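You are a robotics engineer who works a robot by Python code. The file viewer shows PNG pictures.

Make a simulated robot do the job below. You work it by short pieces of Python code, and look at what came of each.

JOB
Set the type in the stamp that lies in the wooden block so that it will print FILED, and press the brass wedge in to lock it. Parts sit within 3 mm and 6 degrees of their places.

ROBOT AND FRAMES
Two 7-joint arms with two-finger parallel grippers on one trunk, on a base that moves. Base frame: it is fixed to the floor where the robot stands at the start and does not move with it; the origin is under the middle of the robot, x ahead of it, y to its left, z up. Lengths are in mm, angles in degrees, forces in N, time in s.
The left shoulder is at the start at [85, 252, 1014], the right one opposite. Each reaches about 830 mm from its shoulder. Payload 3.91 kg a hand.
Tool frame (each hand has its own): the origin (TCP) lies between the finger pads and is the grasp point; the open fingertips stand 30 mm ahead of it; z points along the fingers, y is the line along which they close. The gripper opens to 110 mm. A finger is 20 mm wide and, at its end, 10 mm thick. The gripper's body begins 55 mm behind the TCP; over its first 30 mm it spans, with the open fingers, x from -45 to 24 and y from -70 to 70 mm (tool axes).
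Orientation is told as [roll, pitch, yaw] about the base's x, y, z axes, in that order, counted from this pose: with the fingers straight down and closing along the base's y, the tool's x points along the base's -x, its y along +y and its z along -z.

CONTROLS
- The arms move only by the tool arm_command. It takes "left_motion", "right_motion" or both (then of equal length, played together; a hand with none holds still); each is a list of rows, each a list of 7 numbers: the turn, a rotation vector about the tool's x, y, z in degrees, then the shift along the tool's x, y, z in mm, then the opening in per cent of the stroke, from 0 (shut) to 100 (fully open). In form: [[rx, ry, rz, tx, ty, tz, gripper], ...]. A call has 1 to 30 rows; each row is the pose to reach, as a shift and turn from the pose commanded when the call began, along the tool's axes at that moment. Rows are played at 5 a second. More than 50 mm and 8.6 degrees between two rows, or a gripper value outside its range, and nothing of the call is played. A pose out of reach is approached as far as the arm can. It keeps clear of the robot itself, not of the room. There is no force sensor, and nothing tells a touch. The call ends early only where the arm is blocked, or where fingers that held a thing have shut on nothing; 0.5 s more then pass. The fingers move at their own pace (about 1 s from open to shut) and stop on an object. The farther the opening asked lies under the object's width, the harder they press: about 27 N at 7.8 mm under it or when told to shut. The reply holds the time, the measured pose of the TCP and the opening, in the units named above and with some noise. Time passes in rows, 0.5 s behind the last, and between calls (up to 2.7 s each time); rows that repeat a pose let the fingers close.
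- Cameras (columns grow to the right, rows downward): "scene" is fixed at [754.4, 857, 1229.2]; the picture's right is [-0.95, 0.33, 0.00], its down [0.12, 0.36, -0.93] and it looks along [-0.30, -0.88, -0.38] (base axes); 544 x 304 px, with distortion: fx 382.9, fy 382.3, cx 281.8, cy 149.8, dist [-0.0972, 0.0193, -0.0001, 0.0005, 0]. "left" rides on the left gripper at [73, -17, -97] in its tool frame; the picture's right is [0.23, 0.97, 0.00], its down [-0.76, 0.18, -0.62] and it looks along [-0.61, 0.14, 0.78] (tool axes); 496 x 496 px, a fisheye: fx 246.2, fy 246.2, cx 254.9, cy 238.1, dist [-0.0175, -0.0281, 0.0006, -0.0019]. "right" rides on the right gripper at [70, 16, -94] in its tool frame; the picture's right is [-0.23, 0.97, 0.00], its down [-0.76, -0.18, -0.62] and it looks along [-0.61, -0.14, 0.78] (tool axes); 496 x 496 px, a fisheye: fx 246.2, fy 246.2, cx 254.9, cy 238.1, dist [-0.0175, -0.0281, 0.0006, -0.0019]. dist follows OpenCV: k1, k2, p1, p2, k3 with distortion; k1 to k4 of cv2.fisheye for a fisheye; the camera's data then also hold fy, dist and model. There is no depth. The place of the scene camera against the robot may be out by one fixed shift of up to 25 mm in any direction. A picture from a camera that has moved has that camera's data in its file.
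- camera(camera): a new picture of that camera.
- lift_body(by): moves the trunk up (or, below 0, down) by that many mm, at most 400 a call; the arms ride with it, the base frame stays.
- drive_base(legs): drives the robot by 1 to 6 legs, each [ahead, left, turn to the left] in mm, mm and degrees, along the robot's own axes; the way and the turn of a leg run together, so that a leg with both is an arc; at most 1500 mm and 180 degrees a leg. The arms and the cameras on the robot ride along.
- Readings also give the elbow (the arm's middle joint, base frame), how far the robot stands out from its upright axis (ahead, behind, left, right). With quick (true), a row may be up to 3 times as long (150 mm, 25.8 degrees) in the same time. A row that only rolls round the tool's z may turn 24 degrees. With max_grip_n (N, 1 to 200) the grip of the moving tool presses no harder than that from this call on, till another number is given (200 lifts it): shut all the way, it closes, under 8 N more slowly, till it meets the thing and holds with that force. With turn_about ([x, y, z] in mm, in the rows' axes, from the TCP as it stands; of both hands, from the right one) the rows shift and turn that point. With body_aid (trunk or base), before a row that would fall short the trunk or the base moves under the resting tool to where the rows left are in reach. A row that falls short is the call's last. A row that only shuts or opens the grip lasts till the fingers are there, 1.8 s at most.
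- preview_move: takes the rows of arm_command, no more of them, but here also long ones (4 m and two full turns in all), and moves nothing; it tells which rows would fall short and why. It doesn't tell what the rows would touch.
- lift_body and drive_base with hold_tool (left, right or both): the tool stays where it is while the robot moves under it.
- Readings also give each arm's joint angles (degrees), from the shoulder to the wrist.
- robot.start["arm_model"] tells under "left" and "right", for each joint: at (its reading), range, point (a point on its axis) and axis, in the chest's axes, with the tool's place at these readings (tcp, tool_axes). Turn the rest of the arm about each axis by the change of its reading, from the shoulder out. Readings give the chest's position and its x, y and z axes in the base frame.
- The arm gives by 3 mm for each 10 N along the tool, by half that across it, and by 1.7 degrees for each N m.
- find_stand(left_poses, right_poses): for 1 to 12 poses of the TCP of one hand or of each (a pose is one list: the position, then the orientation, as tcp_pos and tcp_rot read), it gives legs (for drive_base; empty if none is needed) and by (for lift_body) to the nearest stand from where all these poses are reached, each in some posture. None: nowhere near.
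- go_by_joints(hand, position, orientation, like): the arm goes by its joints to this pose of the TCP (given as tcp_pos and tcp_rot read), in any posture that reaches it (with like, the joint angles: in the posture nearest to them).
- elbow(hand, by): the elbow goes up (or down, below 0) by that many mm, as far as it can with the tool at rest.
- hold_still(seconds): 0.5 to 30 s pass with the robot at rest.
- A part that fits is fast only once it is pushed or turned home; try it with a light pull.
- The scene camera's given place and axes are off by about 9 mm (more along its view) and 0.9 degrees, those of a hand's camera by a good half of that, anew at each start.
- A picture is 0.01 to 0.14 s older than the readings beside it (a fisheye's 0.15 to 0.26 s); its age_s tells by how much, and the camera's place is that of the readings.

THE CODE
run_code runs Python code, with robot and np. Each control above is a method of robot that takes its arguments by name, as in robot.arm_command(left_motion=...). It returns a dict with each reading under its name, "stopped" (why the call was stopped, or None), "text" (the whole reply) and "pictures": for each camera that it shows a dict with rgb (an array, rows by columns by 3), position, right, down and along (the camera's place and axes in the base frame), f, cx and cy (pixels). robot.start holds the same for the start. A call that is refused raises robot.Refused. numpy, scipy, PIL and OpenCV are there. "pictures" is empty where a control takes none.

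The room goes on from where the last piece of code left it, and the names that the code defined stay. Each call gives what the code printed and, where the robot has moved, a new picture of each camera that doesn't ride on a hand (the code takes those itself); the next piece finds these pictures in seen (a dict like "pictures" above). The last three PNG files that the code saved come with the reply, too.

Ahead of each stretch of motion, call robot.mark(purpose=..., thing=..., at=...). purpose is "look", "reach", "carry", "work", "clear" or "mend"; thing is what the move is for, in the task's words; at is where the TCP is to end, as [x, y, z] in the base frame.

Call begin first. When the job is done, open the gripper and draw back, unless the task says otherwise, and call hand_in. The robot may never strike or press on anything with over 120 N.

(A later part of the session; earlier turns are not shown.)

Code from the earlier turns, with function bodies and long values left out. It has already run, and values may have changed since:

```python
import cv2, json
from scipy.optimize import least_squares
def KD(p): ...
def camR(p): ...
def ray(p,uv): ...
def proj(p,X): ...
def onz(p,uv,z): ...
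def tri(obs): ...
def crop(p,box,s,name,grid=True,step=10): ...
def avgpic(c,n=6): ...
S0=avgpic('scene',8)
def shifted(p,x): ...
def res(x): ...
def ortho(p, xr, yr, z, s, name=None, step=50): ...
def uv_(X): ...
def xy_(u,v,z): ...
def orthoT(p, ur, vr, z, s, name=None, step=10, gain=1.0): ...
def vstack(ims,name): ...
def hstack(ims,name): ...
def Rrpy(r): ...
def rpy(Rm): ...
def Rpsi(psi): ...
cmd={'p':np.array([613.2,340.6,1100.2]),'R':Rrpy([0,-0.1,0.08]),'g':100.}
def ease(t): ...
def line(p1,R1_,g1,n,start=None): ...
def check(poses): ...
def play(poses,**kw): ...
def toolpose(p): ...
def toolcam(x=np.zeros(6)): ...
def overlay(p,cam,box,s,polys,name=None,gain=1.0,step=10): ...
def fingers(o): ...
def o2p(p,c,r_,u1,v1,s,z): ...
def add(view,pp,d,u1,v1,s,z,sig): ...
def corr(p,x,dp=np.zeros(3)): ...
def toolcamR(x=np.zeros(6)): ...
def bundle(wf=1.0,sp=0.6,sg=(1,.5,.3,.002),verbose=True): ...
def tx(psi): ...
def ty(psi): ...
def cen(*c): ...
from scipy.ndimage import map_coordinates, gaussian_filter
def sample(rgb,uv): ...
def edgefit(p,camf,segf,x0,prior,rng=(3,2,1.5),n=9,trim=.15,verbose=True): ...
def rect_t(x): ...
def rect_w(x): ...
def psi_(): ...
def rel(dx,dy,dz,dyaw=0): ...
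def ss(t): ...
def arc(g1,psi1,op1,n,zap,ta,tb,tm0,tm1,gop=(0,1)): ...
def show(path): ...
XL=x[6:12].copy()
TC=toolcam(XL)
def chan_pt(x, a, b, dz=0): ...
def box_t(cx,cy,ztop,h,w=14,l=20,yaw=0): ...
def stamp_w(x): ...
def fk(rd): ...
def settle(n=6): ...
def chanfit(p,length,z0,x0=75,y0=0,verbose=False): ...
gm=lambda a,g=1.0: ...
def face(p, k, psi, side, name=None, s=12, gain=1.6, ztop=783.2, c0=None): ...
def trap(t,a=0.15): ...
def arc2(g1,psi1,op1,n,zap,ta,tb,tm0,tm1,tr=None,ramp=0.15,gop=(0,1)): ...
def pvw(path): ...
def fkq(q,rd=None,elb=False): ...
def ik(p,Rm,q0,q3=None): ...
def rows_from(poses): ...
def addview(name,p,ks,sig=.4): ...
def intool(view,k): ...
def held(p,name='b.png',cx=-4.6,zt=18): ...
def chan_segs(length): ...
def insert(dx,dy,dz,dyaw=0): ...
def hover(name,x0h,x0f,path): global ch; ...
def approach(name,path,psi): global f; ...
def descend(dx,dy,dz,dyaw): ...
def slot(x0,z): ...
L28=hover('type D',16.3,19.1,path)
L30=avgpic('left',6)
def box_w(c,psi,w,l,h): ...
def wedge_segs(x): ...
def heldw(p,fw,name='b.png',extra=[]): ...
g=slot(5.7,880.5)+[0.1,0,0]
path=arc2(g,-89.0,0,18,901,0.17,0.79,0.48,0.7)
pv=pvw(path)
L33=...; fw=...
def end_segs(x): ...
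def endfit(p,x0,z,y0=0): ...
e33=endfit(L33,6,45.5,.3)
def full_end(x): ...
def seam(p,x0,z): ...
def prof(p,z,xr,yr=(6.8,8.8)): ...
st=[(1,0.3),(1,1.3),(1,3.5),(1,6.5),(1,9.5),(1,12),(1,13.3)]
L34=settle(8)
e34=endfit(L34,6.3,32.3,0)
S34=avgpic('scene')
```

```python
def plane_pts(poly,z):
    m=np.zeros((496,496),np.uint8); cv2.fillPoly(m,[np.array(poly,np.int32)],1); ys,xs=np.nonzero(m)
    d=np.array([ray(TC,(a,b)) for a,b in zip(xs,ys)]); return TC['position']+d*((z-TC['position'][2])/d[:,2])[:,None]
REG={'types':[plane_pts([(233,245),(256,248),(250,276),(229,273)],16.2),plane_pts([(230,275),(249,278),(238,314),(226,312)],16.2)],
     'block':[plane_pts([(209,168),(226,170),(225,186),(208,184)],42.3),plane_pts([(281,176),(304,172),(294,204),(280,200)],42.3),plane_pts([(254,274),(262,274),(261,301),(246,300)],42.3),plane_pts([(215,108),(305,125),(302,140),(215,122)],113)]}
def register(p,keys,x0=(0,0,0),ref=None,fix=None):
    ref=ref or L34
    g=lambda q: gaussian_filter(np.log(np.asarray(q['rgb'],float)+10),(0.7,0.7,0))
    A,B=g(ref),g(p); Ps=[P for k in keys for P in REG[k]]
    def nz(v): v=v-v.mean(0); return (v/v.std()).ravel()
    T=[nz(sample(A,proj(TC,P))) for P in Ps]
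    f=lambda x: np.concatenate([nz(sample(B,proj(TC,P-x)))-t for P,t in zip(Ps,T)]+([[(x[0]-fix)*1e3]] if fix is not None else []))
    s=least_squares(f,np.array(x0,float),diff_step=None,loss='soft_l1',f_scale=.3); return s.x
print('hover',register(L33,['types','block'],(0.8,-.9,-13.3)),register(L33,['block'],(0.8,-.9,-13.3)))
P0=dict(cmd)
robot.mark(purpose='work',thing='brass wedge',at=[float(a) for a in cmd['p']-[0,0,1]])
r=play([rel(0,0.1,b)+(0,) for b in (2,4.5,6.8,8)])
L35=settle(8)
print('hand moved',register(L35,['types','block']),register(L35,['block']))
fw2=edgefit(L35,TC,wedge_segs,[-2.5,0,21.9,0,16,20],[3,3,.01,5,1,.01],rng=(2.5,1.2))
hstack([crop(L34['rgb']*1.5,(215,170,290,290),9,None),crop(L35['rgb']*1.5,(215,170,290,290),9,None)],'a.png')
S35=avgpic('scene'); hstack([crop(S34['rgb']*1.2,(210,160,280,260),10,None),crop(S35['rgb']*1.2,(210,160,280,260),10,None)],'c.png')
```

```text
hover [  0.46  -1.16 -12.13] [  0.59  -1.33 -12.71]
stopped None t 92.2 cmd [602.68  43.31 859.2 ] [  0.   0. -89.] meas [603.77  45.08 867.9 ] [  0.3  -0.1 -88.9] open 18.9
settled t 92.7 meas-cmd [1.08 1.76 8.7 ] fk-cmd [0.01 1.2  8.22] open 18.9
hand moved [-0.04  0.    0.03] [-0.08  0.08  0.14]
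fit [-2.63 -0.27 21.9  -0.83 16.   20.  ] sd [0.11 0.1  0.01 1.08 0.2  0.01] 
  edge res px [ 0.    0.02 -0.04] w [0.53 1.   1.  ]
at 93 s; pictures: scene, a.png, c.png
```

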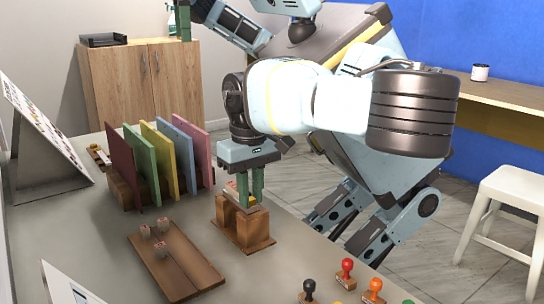

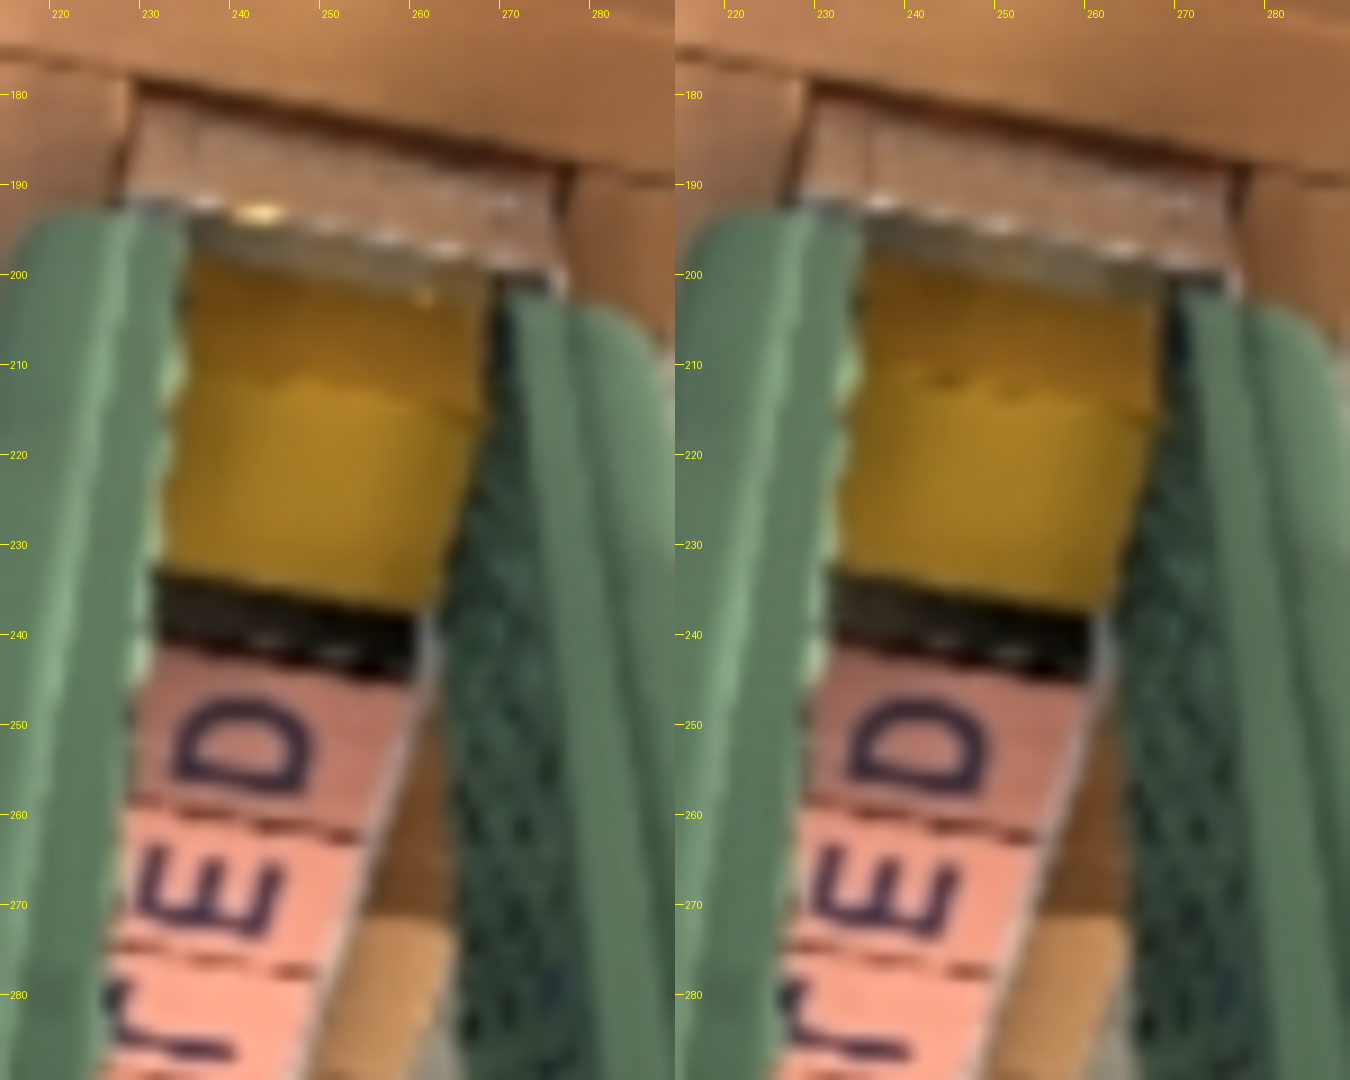

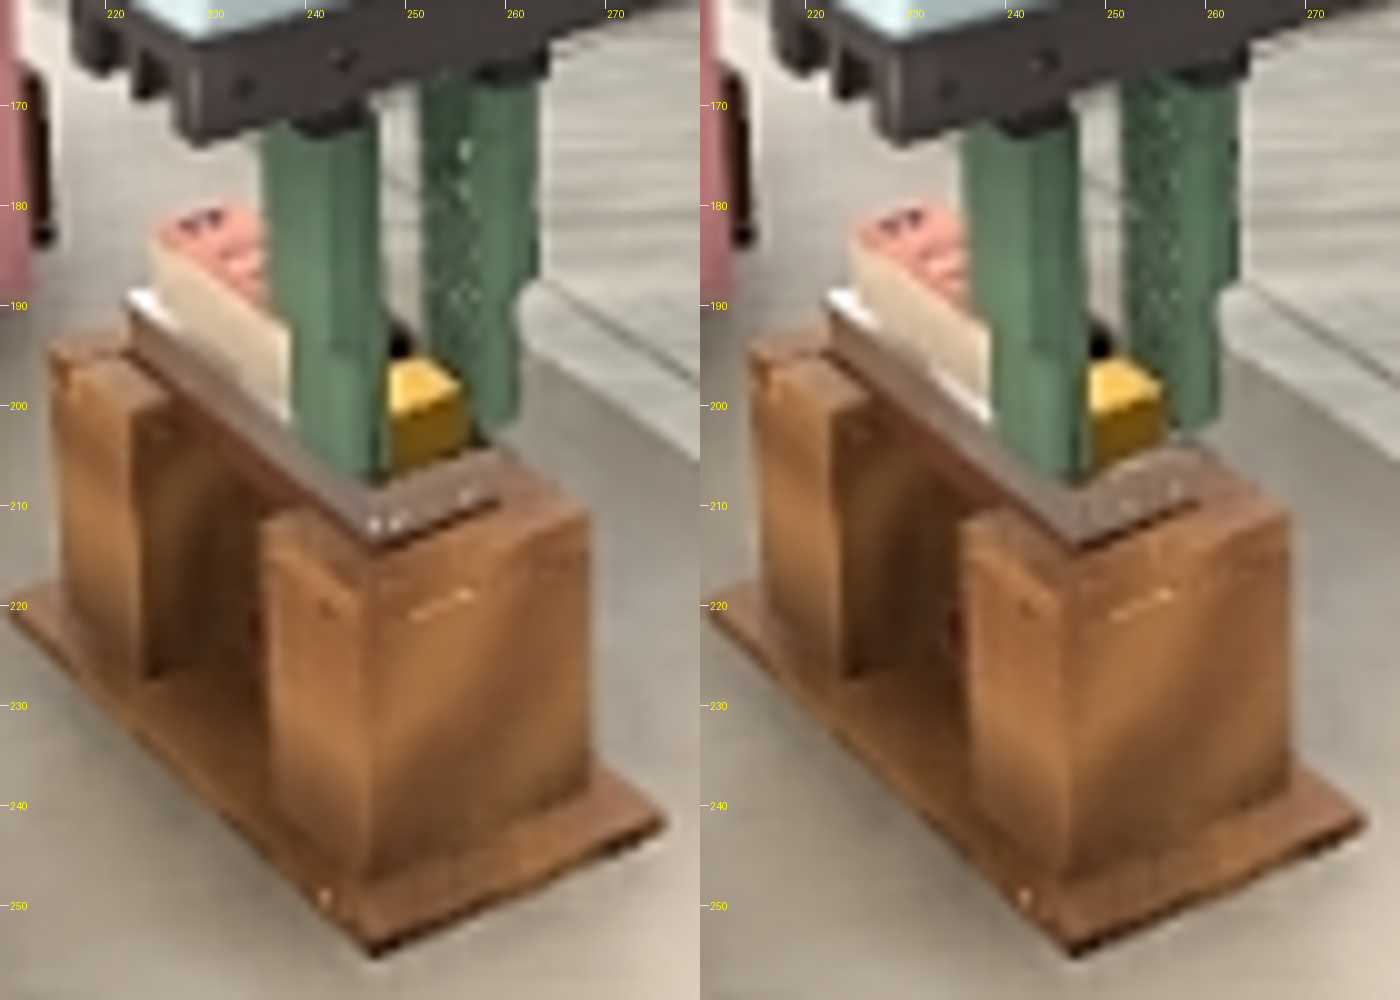

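```python
robot.mark(purpose='work',thing='brass wedge',at=[float(a) for a in rel(0,0,-11)[0]])
r=play([rel(0,0,-b)+(0,) for b in (3.5,7.5,9.8,11)])
L36=settle(8)
print('vs types',register(L36,['types'],fix=0),'vs block',register(L36,['block']),register(L36,['block'],fix=0))
fw2=edgefit(L36,TC,wedge_segs,[-2.5,0,21.9,0,16,20],[3,3,.01,5,1,.01],rng=(2.5,1.2))
hstack([crop(L35['rgb']*1.5,(215,170,290,320),8,None),crop(L36['rgb']*1.5,(215,170,290,320),8,None)],'a.png')
S36=avgpic('scene'); hstack([crop(S35['rgb']*1.2,(210,160,280,260),10,None),crop(S36['rgb']*1.2,(210,160,280,260),10,None)],'c.png')
```

```text
stopped None t 93.8 cmd [602.68  43.31 870.2 ] [  0.   0. -89.] meas [603.76  45.39 869.  ] [  0.    0.1 -88.8] open 18.9
settled t 94.3 meas-cmd [ 1.   2.2 -1. ] fk-cmd [ 0.96  1.39 -1.36] open 18.9
vs types [ 0.   -0.01 -0.02] vs block [ 0.1  -0.09 -1.14] [ 0.   -0.07 -0.96]
fit [-2.59 -0.23 21.9  -0.7  16.1  20.  ] sd [0.08 0.1  0.01 0.85 0.15 0.01] 
  edge res px [-0.01  0.01 -0.04] w [0.87 1.   1.  ]
at 94 s; pictures: scene, a.png, c.png
```

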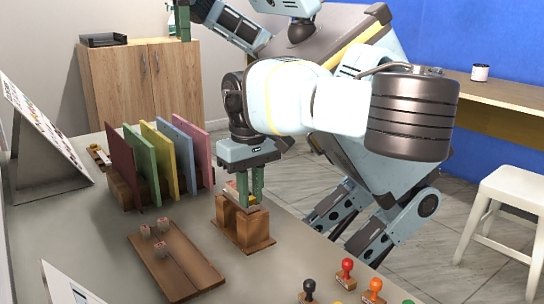

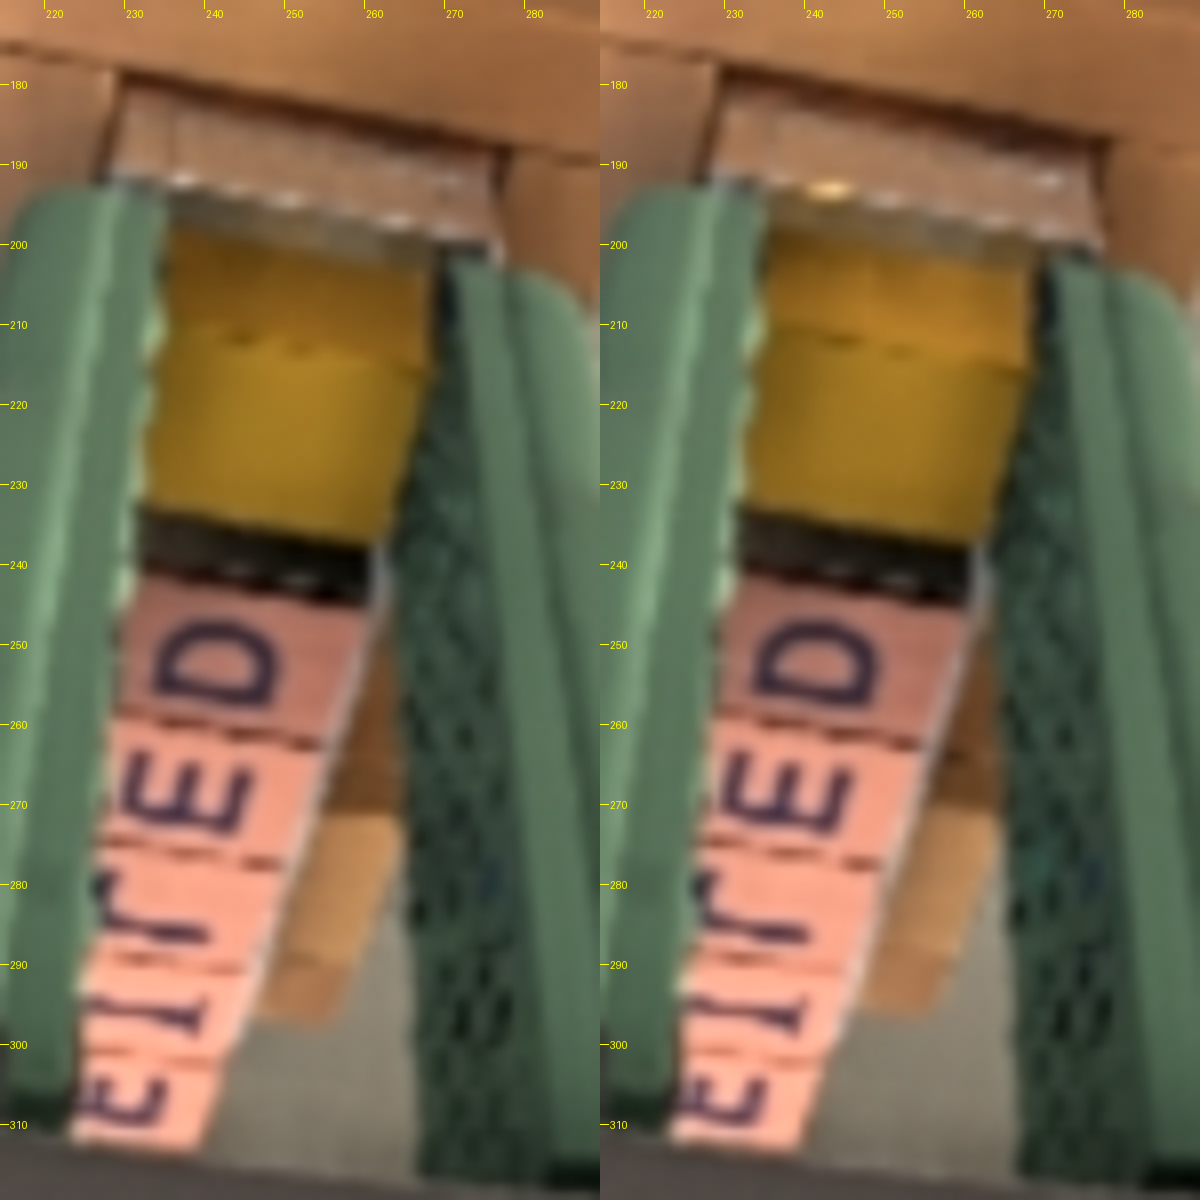

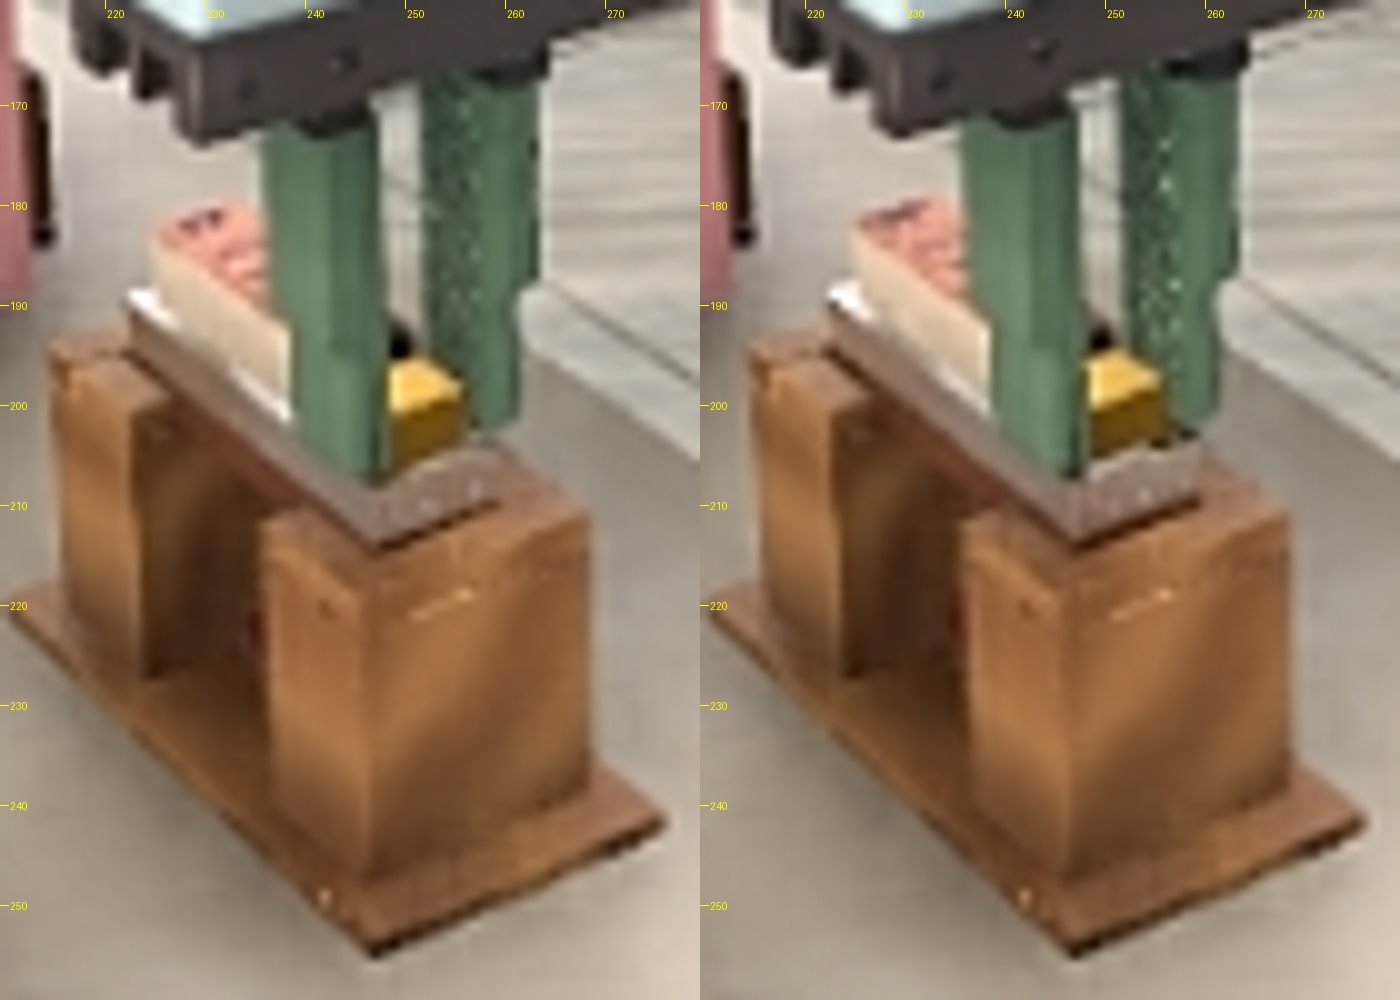

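```python
r=play([rel(0,0,b)+(0,) for b in (1.8,3.0)])
robot.mark(purpose='clear',thing='brass wedge',at=[float(a) for a in cmd['p']+[0,0,130]])
r=play([(cmd['p'],cmd['R'],32/1.1)])
L37=avgpic('left',6); print('vs types',register(L37,['types'],fix=0),'vs block',register(L37,['block'],fix=0))
r=play(line(cmd['p']+np.array([0,0,130.]),cmd['R'],100,7))
L38=settle(8); S38=avgpic('scene',8)
c=corr(L38,XL)
orthoT(c,(570,640),(-65,75),849.5,9,'a.png',gain=1.2)
crop(L37['rgb']*1.4,(200,150,310,325),6,'b.png')
hstack([crop(S0,(90,100,300,304),4,None,step=50),crop(S38,(90,100,300,304),4,None,step=50)],'c.png')
```

```text
stopped None t 94.9 cmd [602.68  43.31 867.2 ] [  0.   0. -89.] meas [602.92  44.7  867.2 ] [  0.3   0.  -88.6] open 18.9
stopped None t 95.5 cmd [602.68  43.31 867.2 ] [  0.   0. -89.] meas [603.96  45.02 866.4 ] [  0.3   0.  -88.6] open 31.8
vs types [-0.    0.19  0.44] vs block [-0.    0.35  0.06]
stopped None t 97.4 cmd [602.68  43.31 997.2 ] [  0.   0. -89.] meas [601.04  43.28 998.5 ] [ -0.1   0.3 -89.1] open 109.9
settled t 97.9 meas-cmd [-1.55 -0.07  1.3 ] fk-cmd [-1.89  1.    2.5 ] open 109.9
at 98 s; pictures: scene, a.png, b.png, c.png
```

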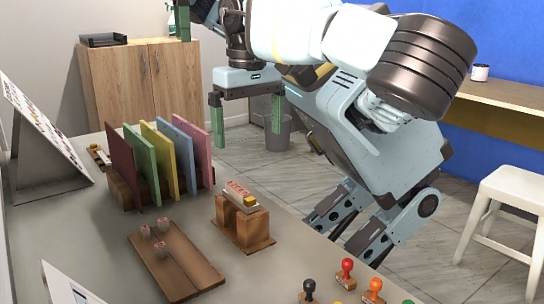

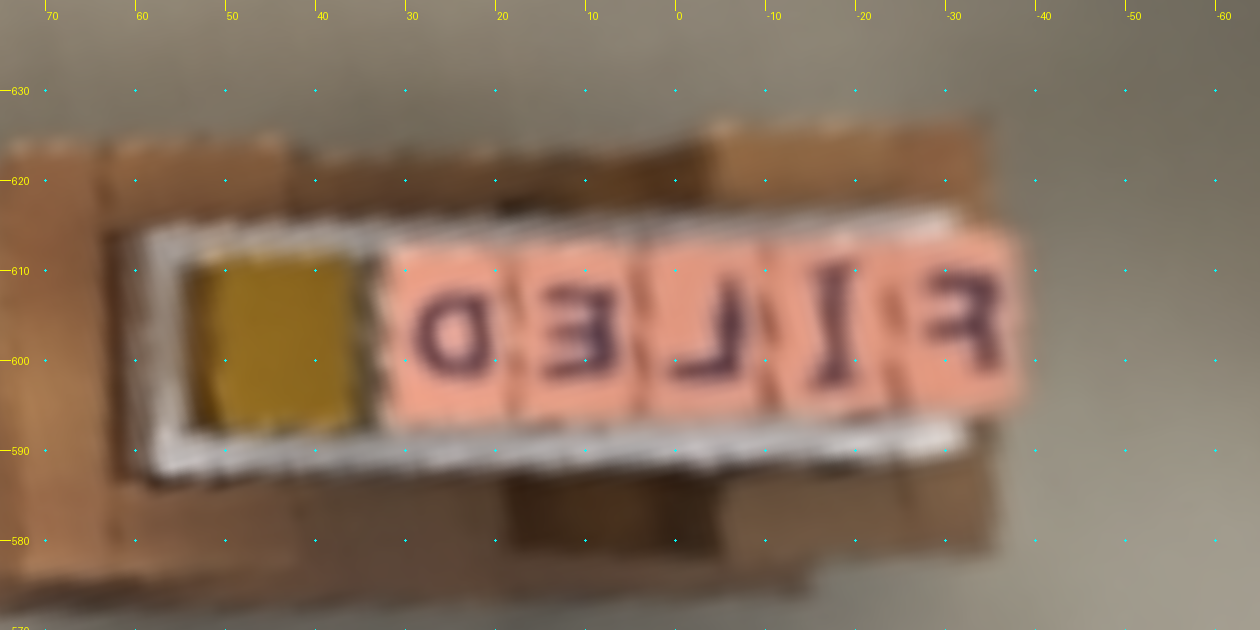

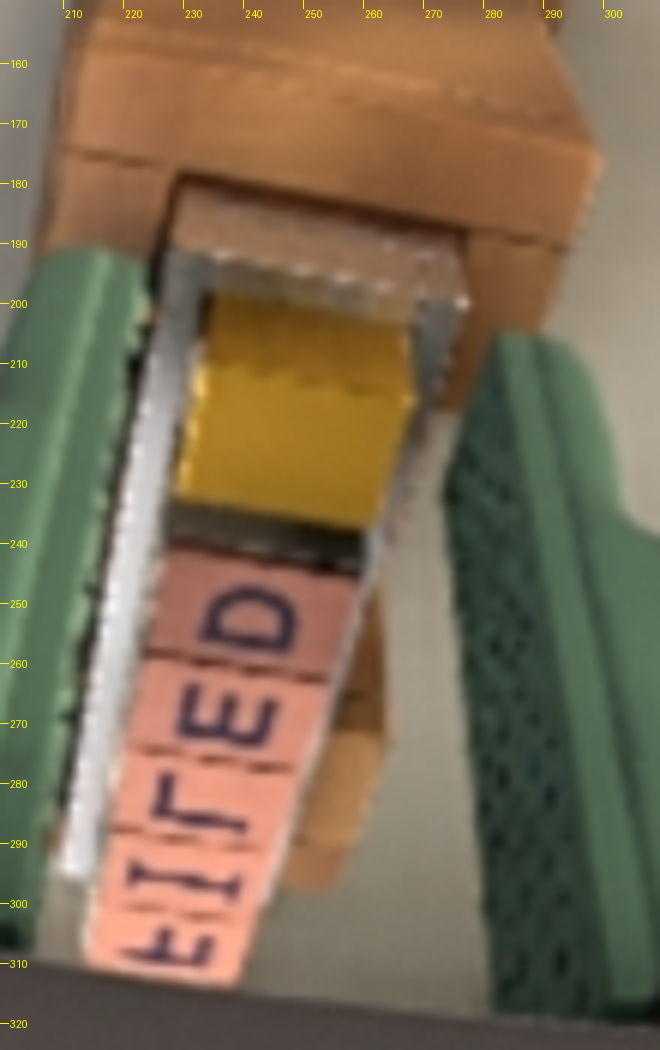

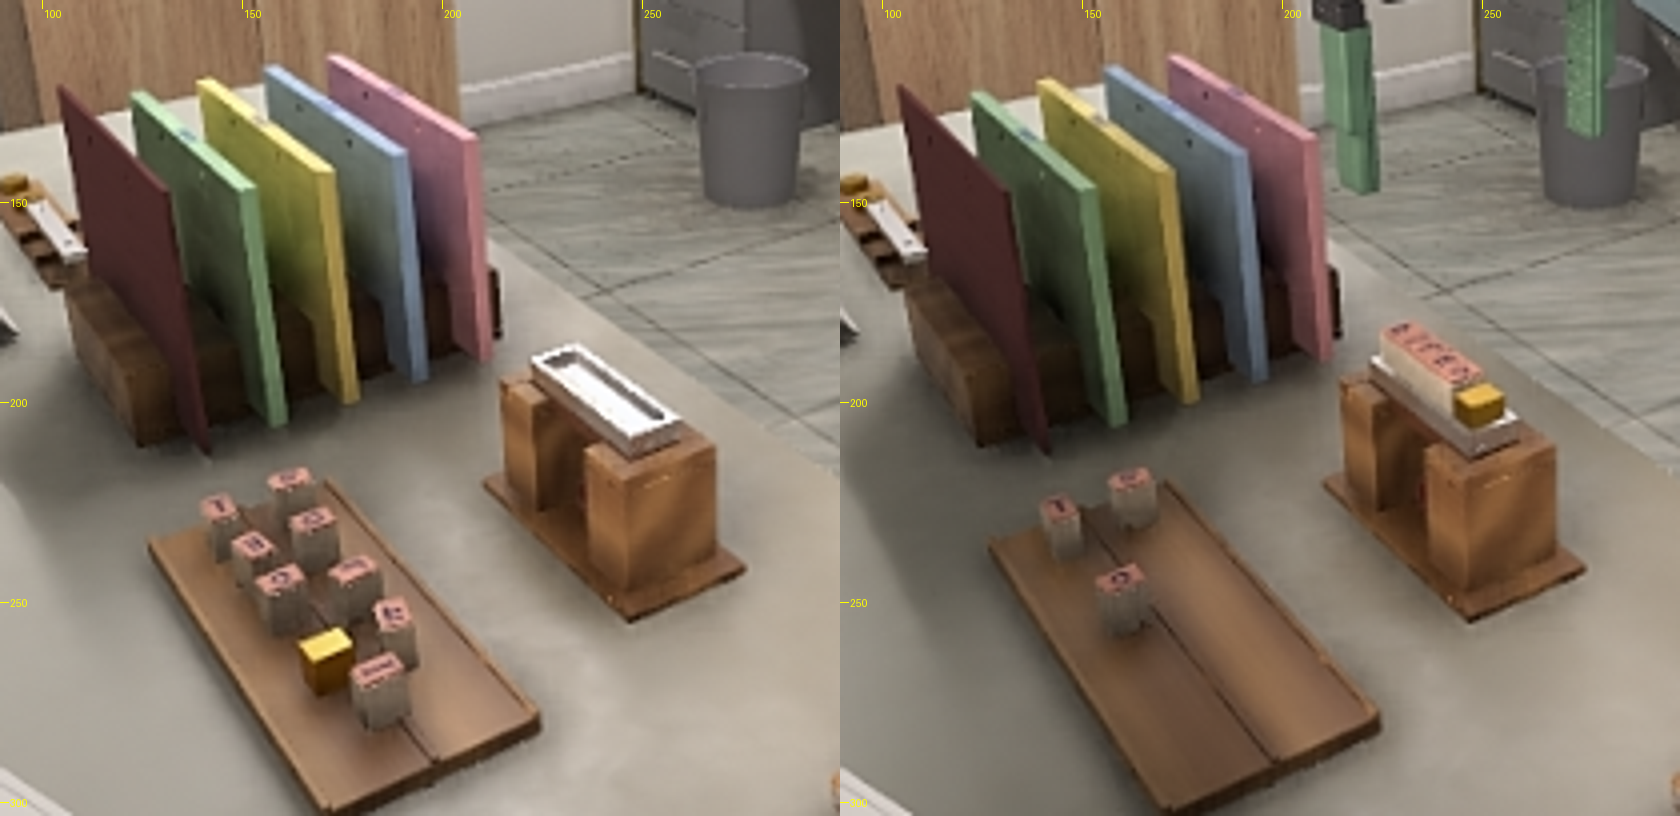

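Request:
hand_in()

```text
Handed in.
```

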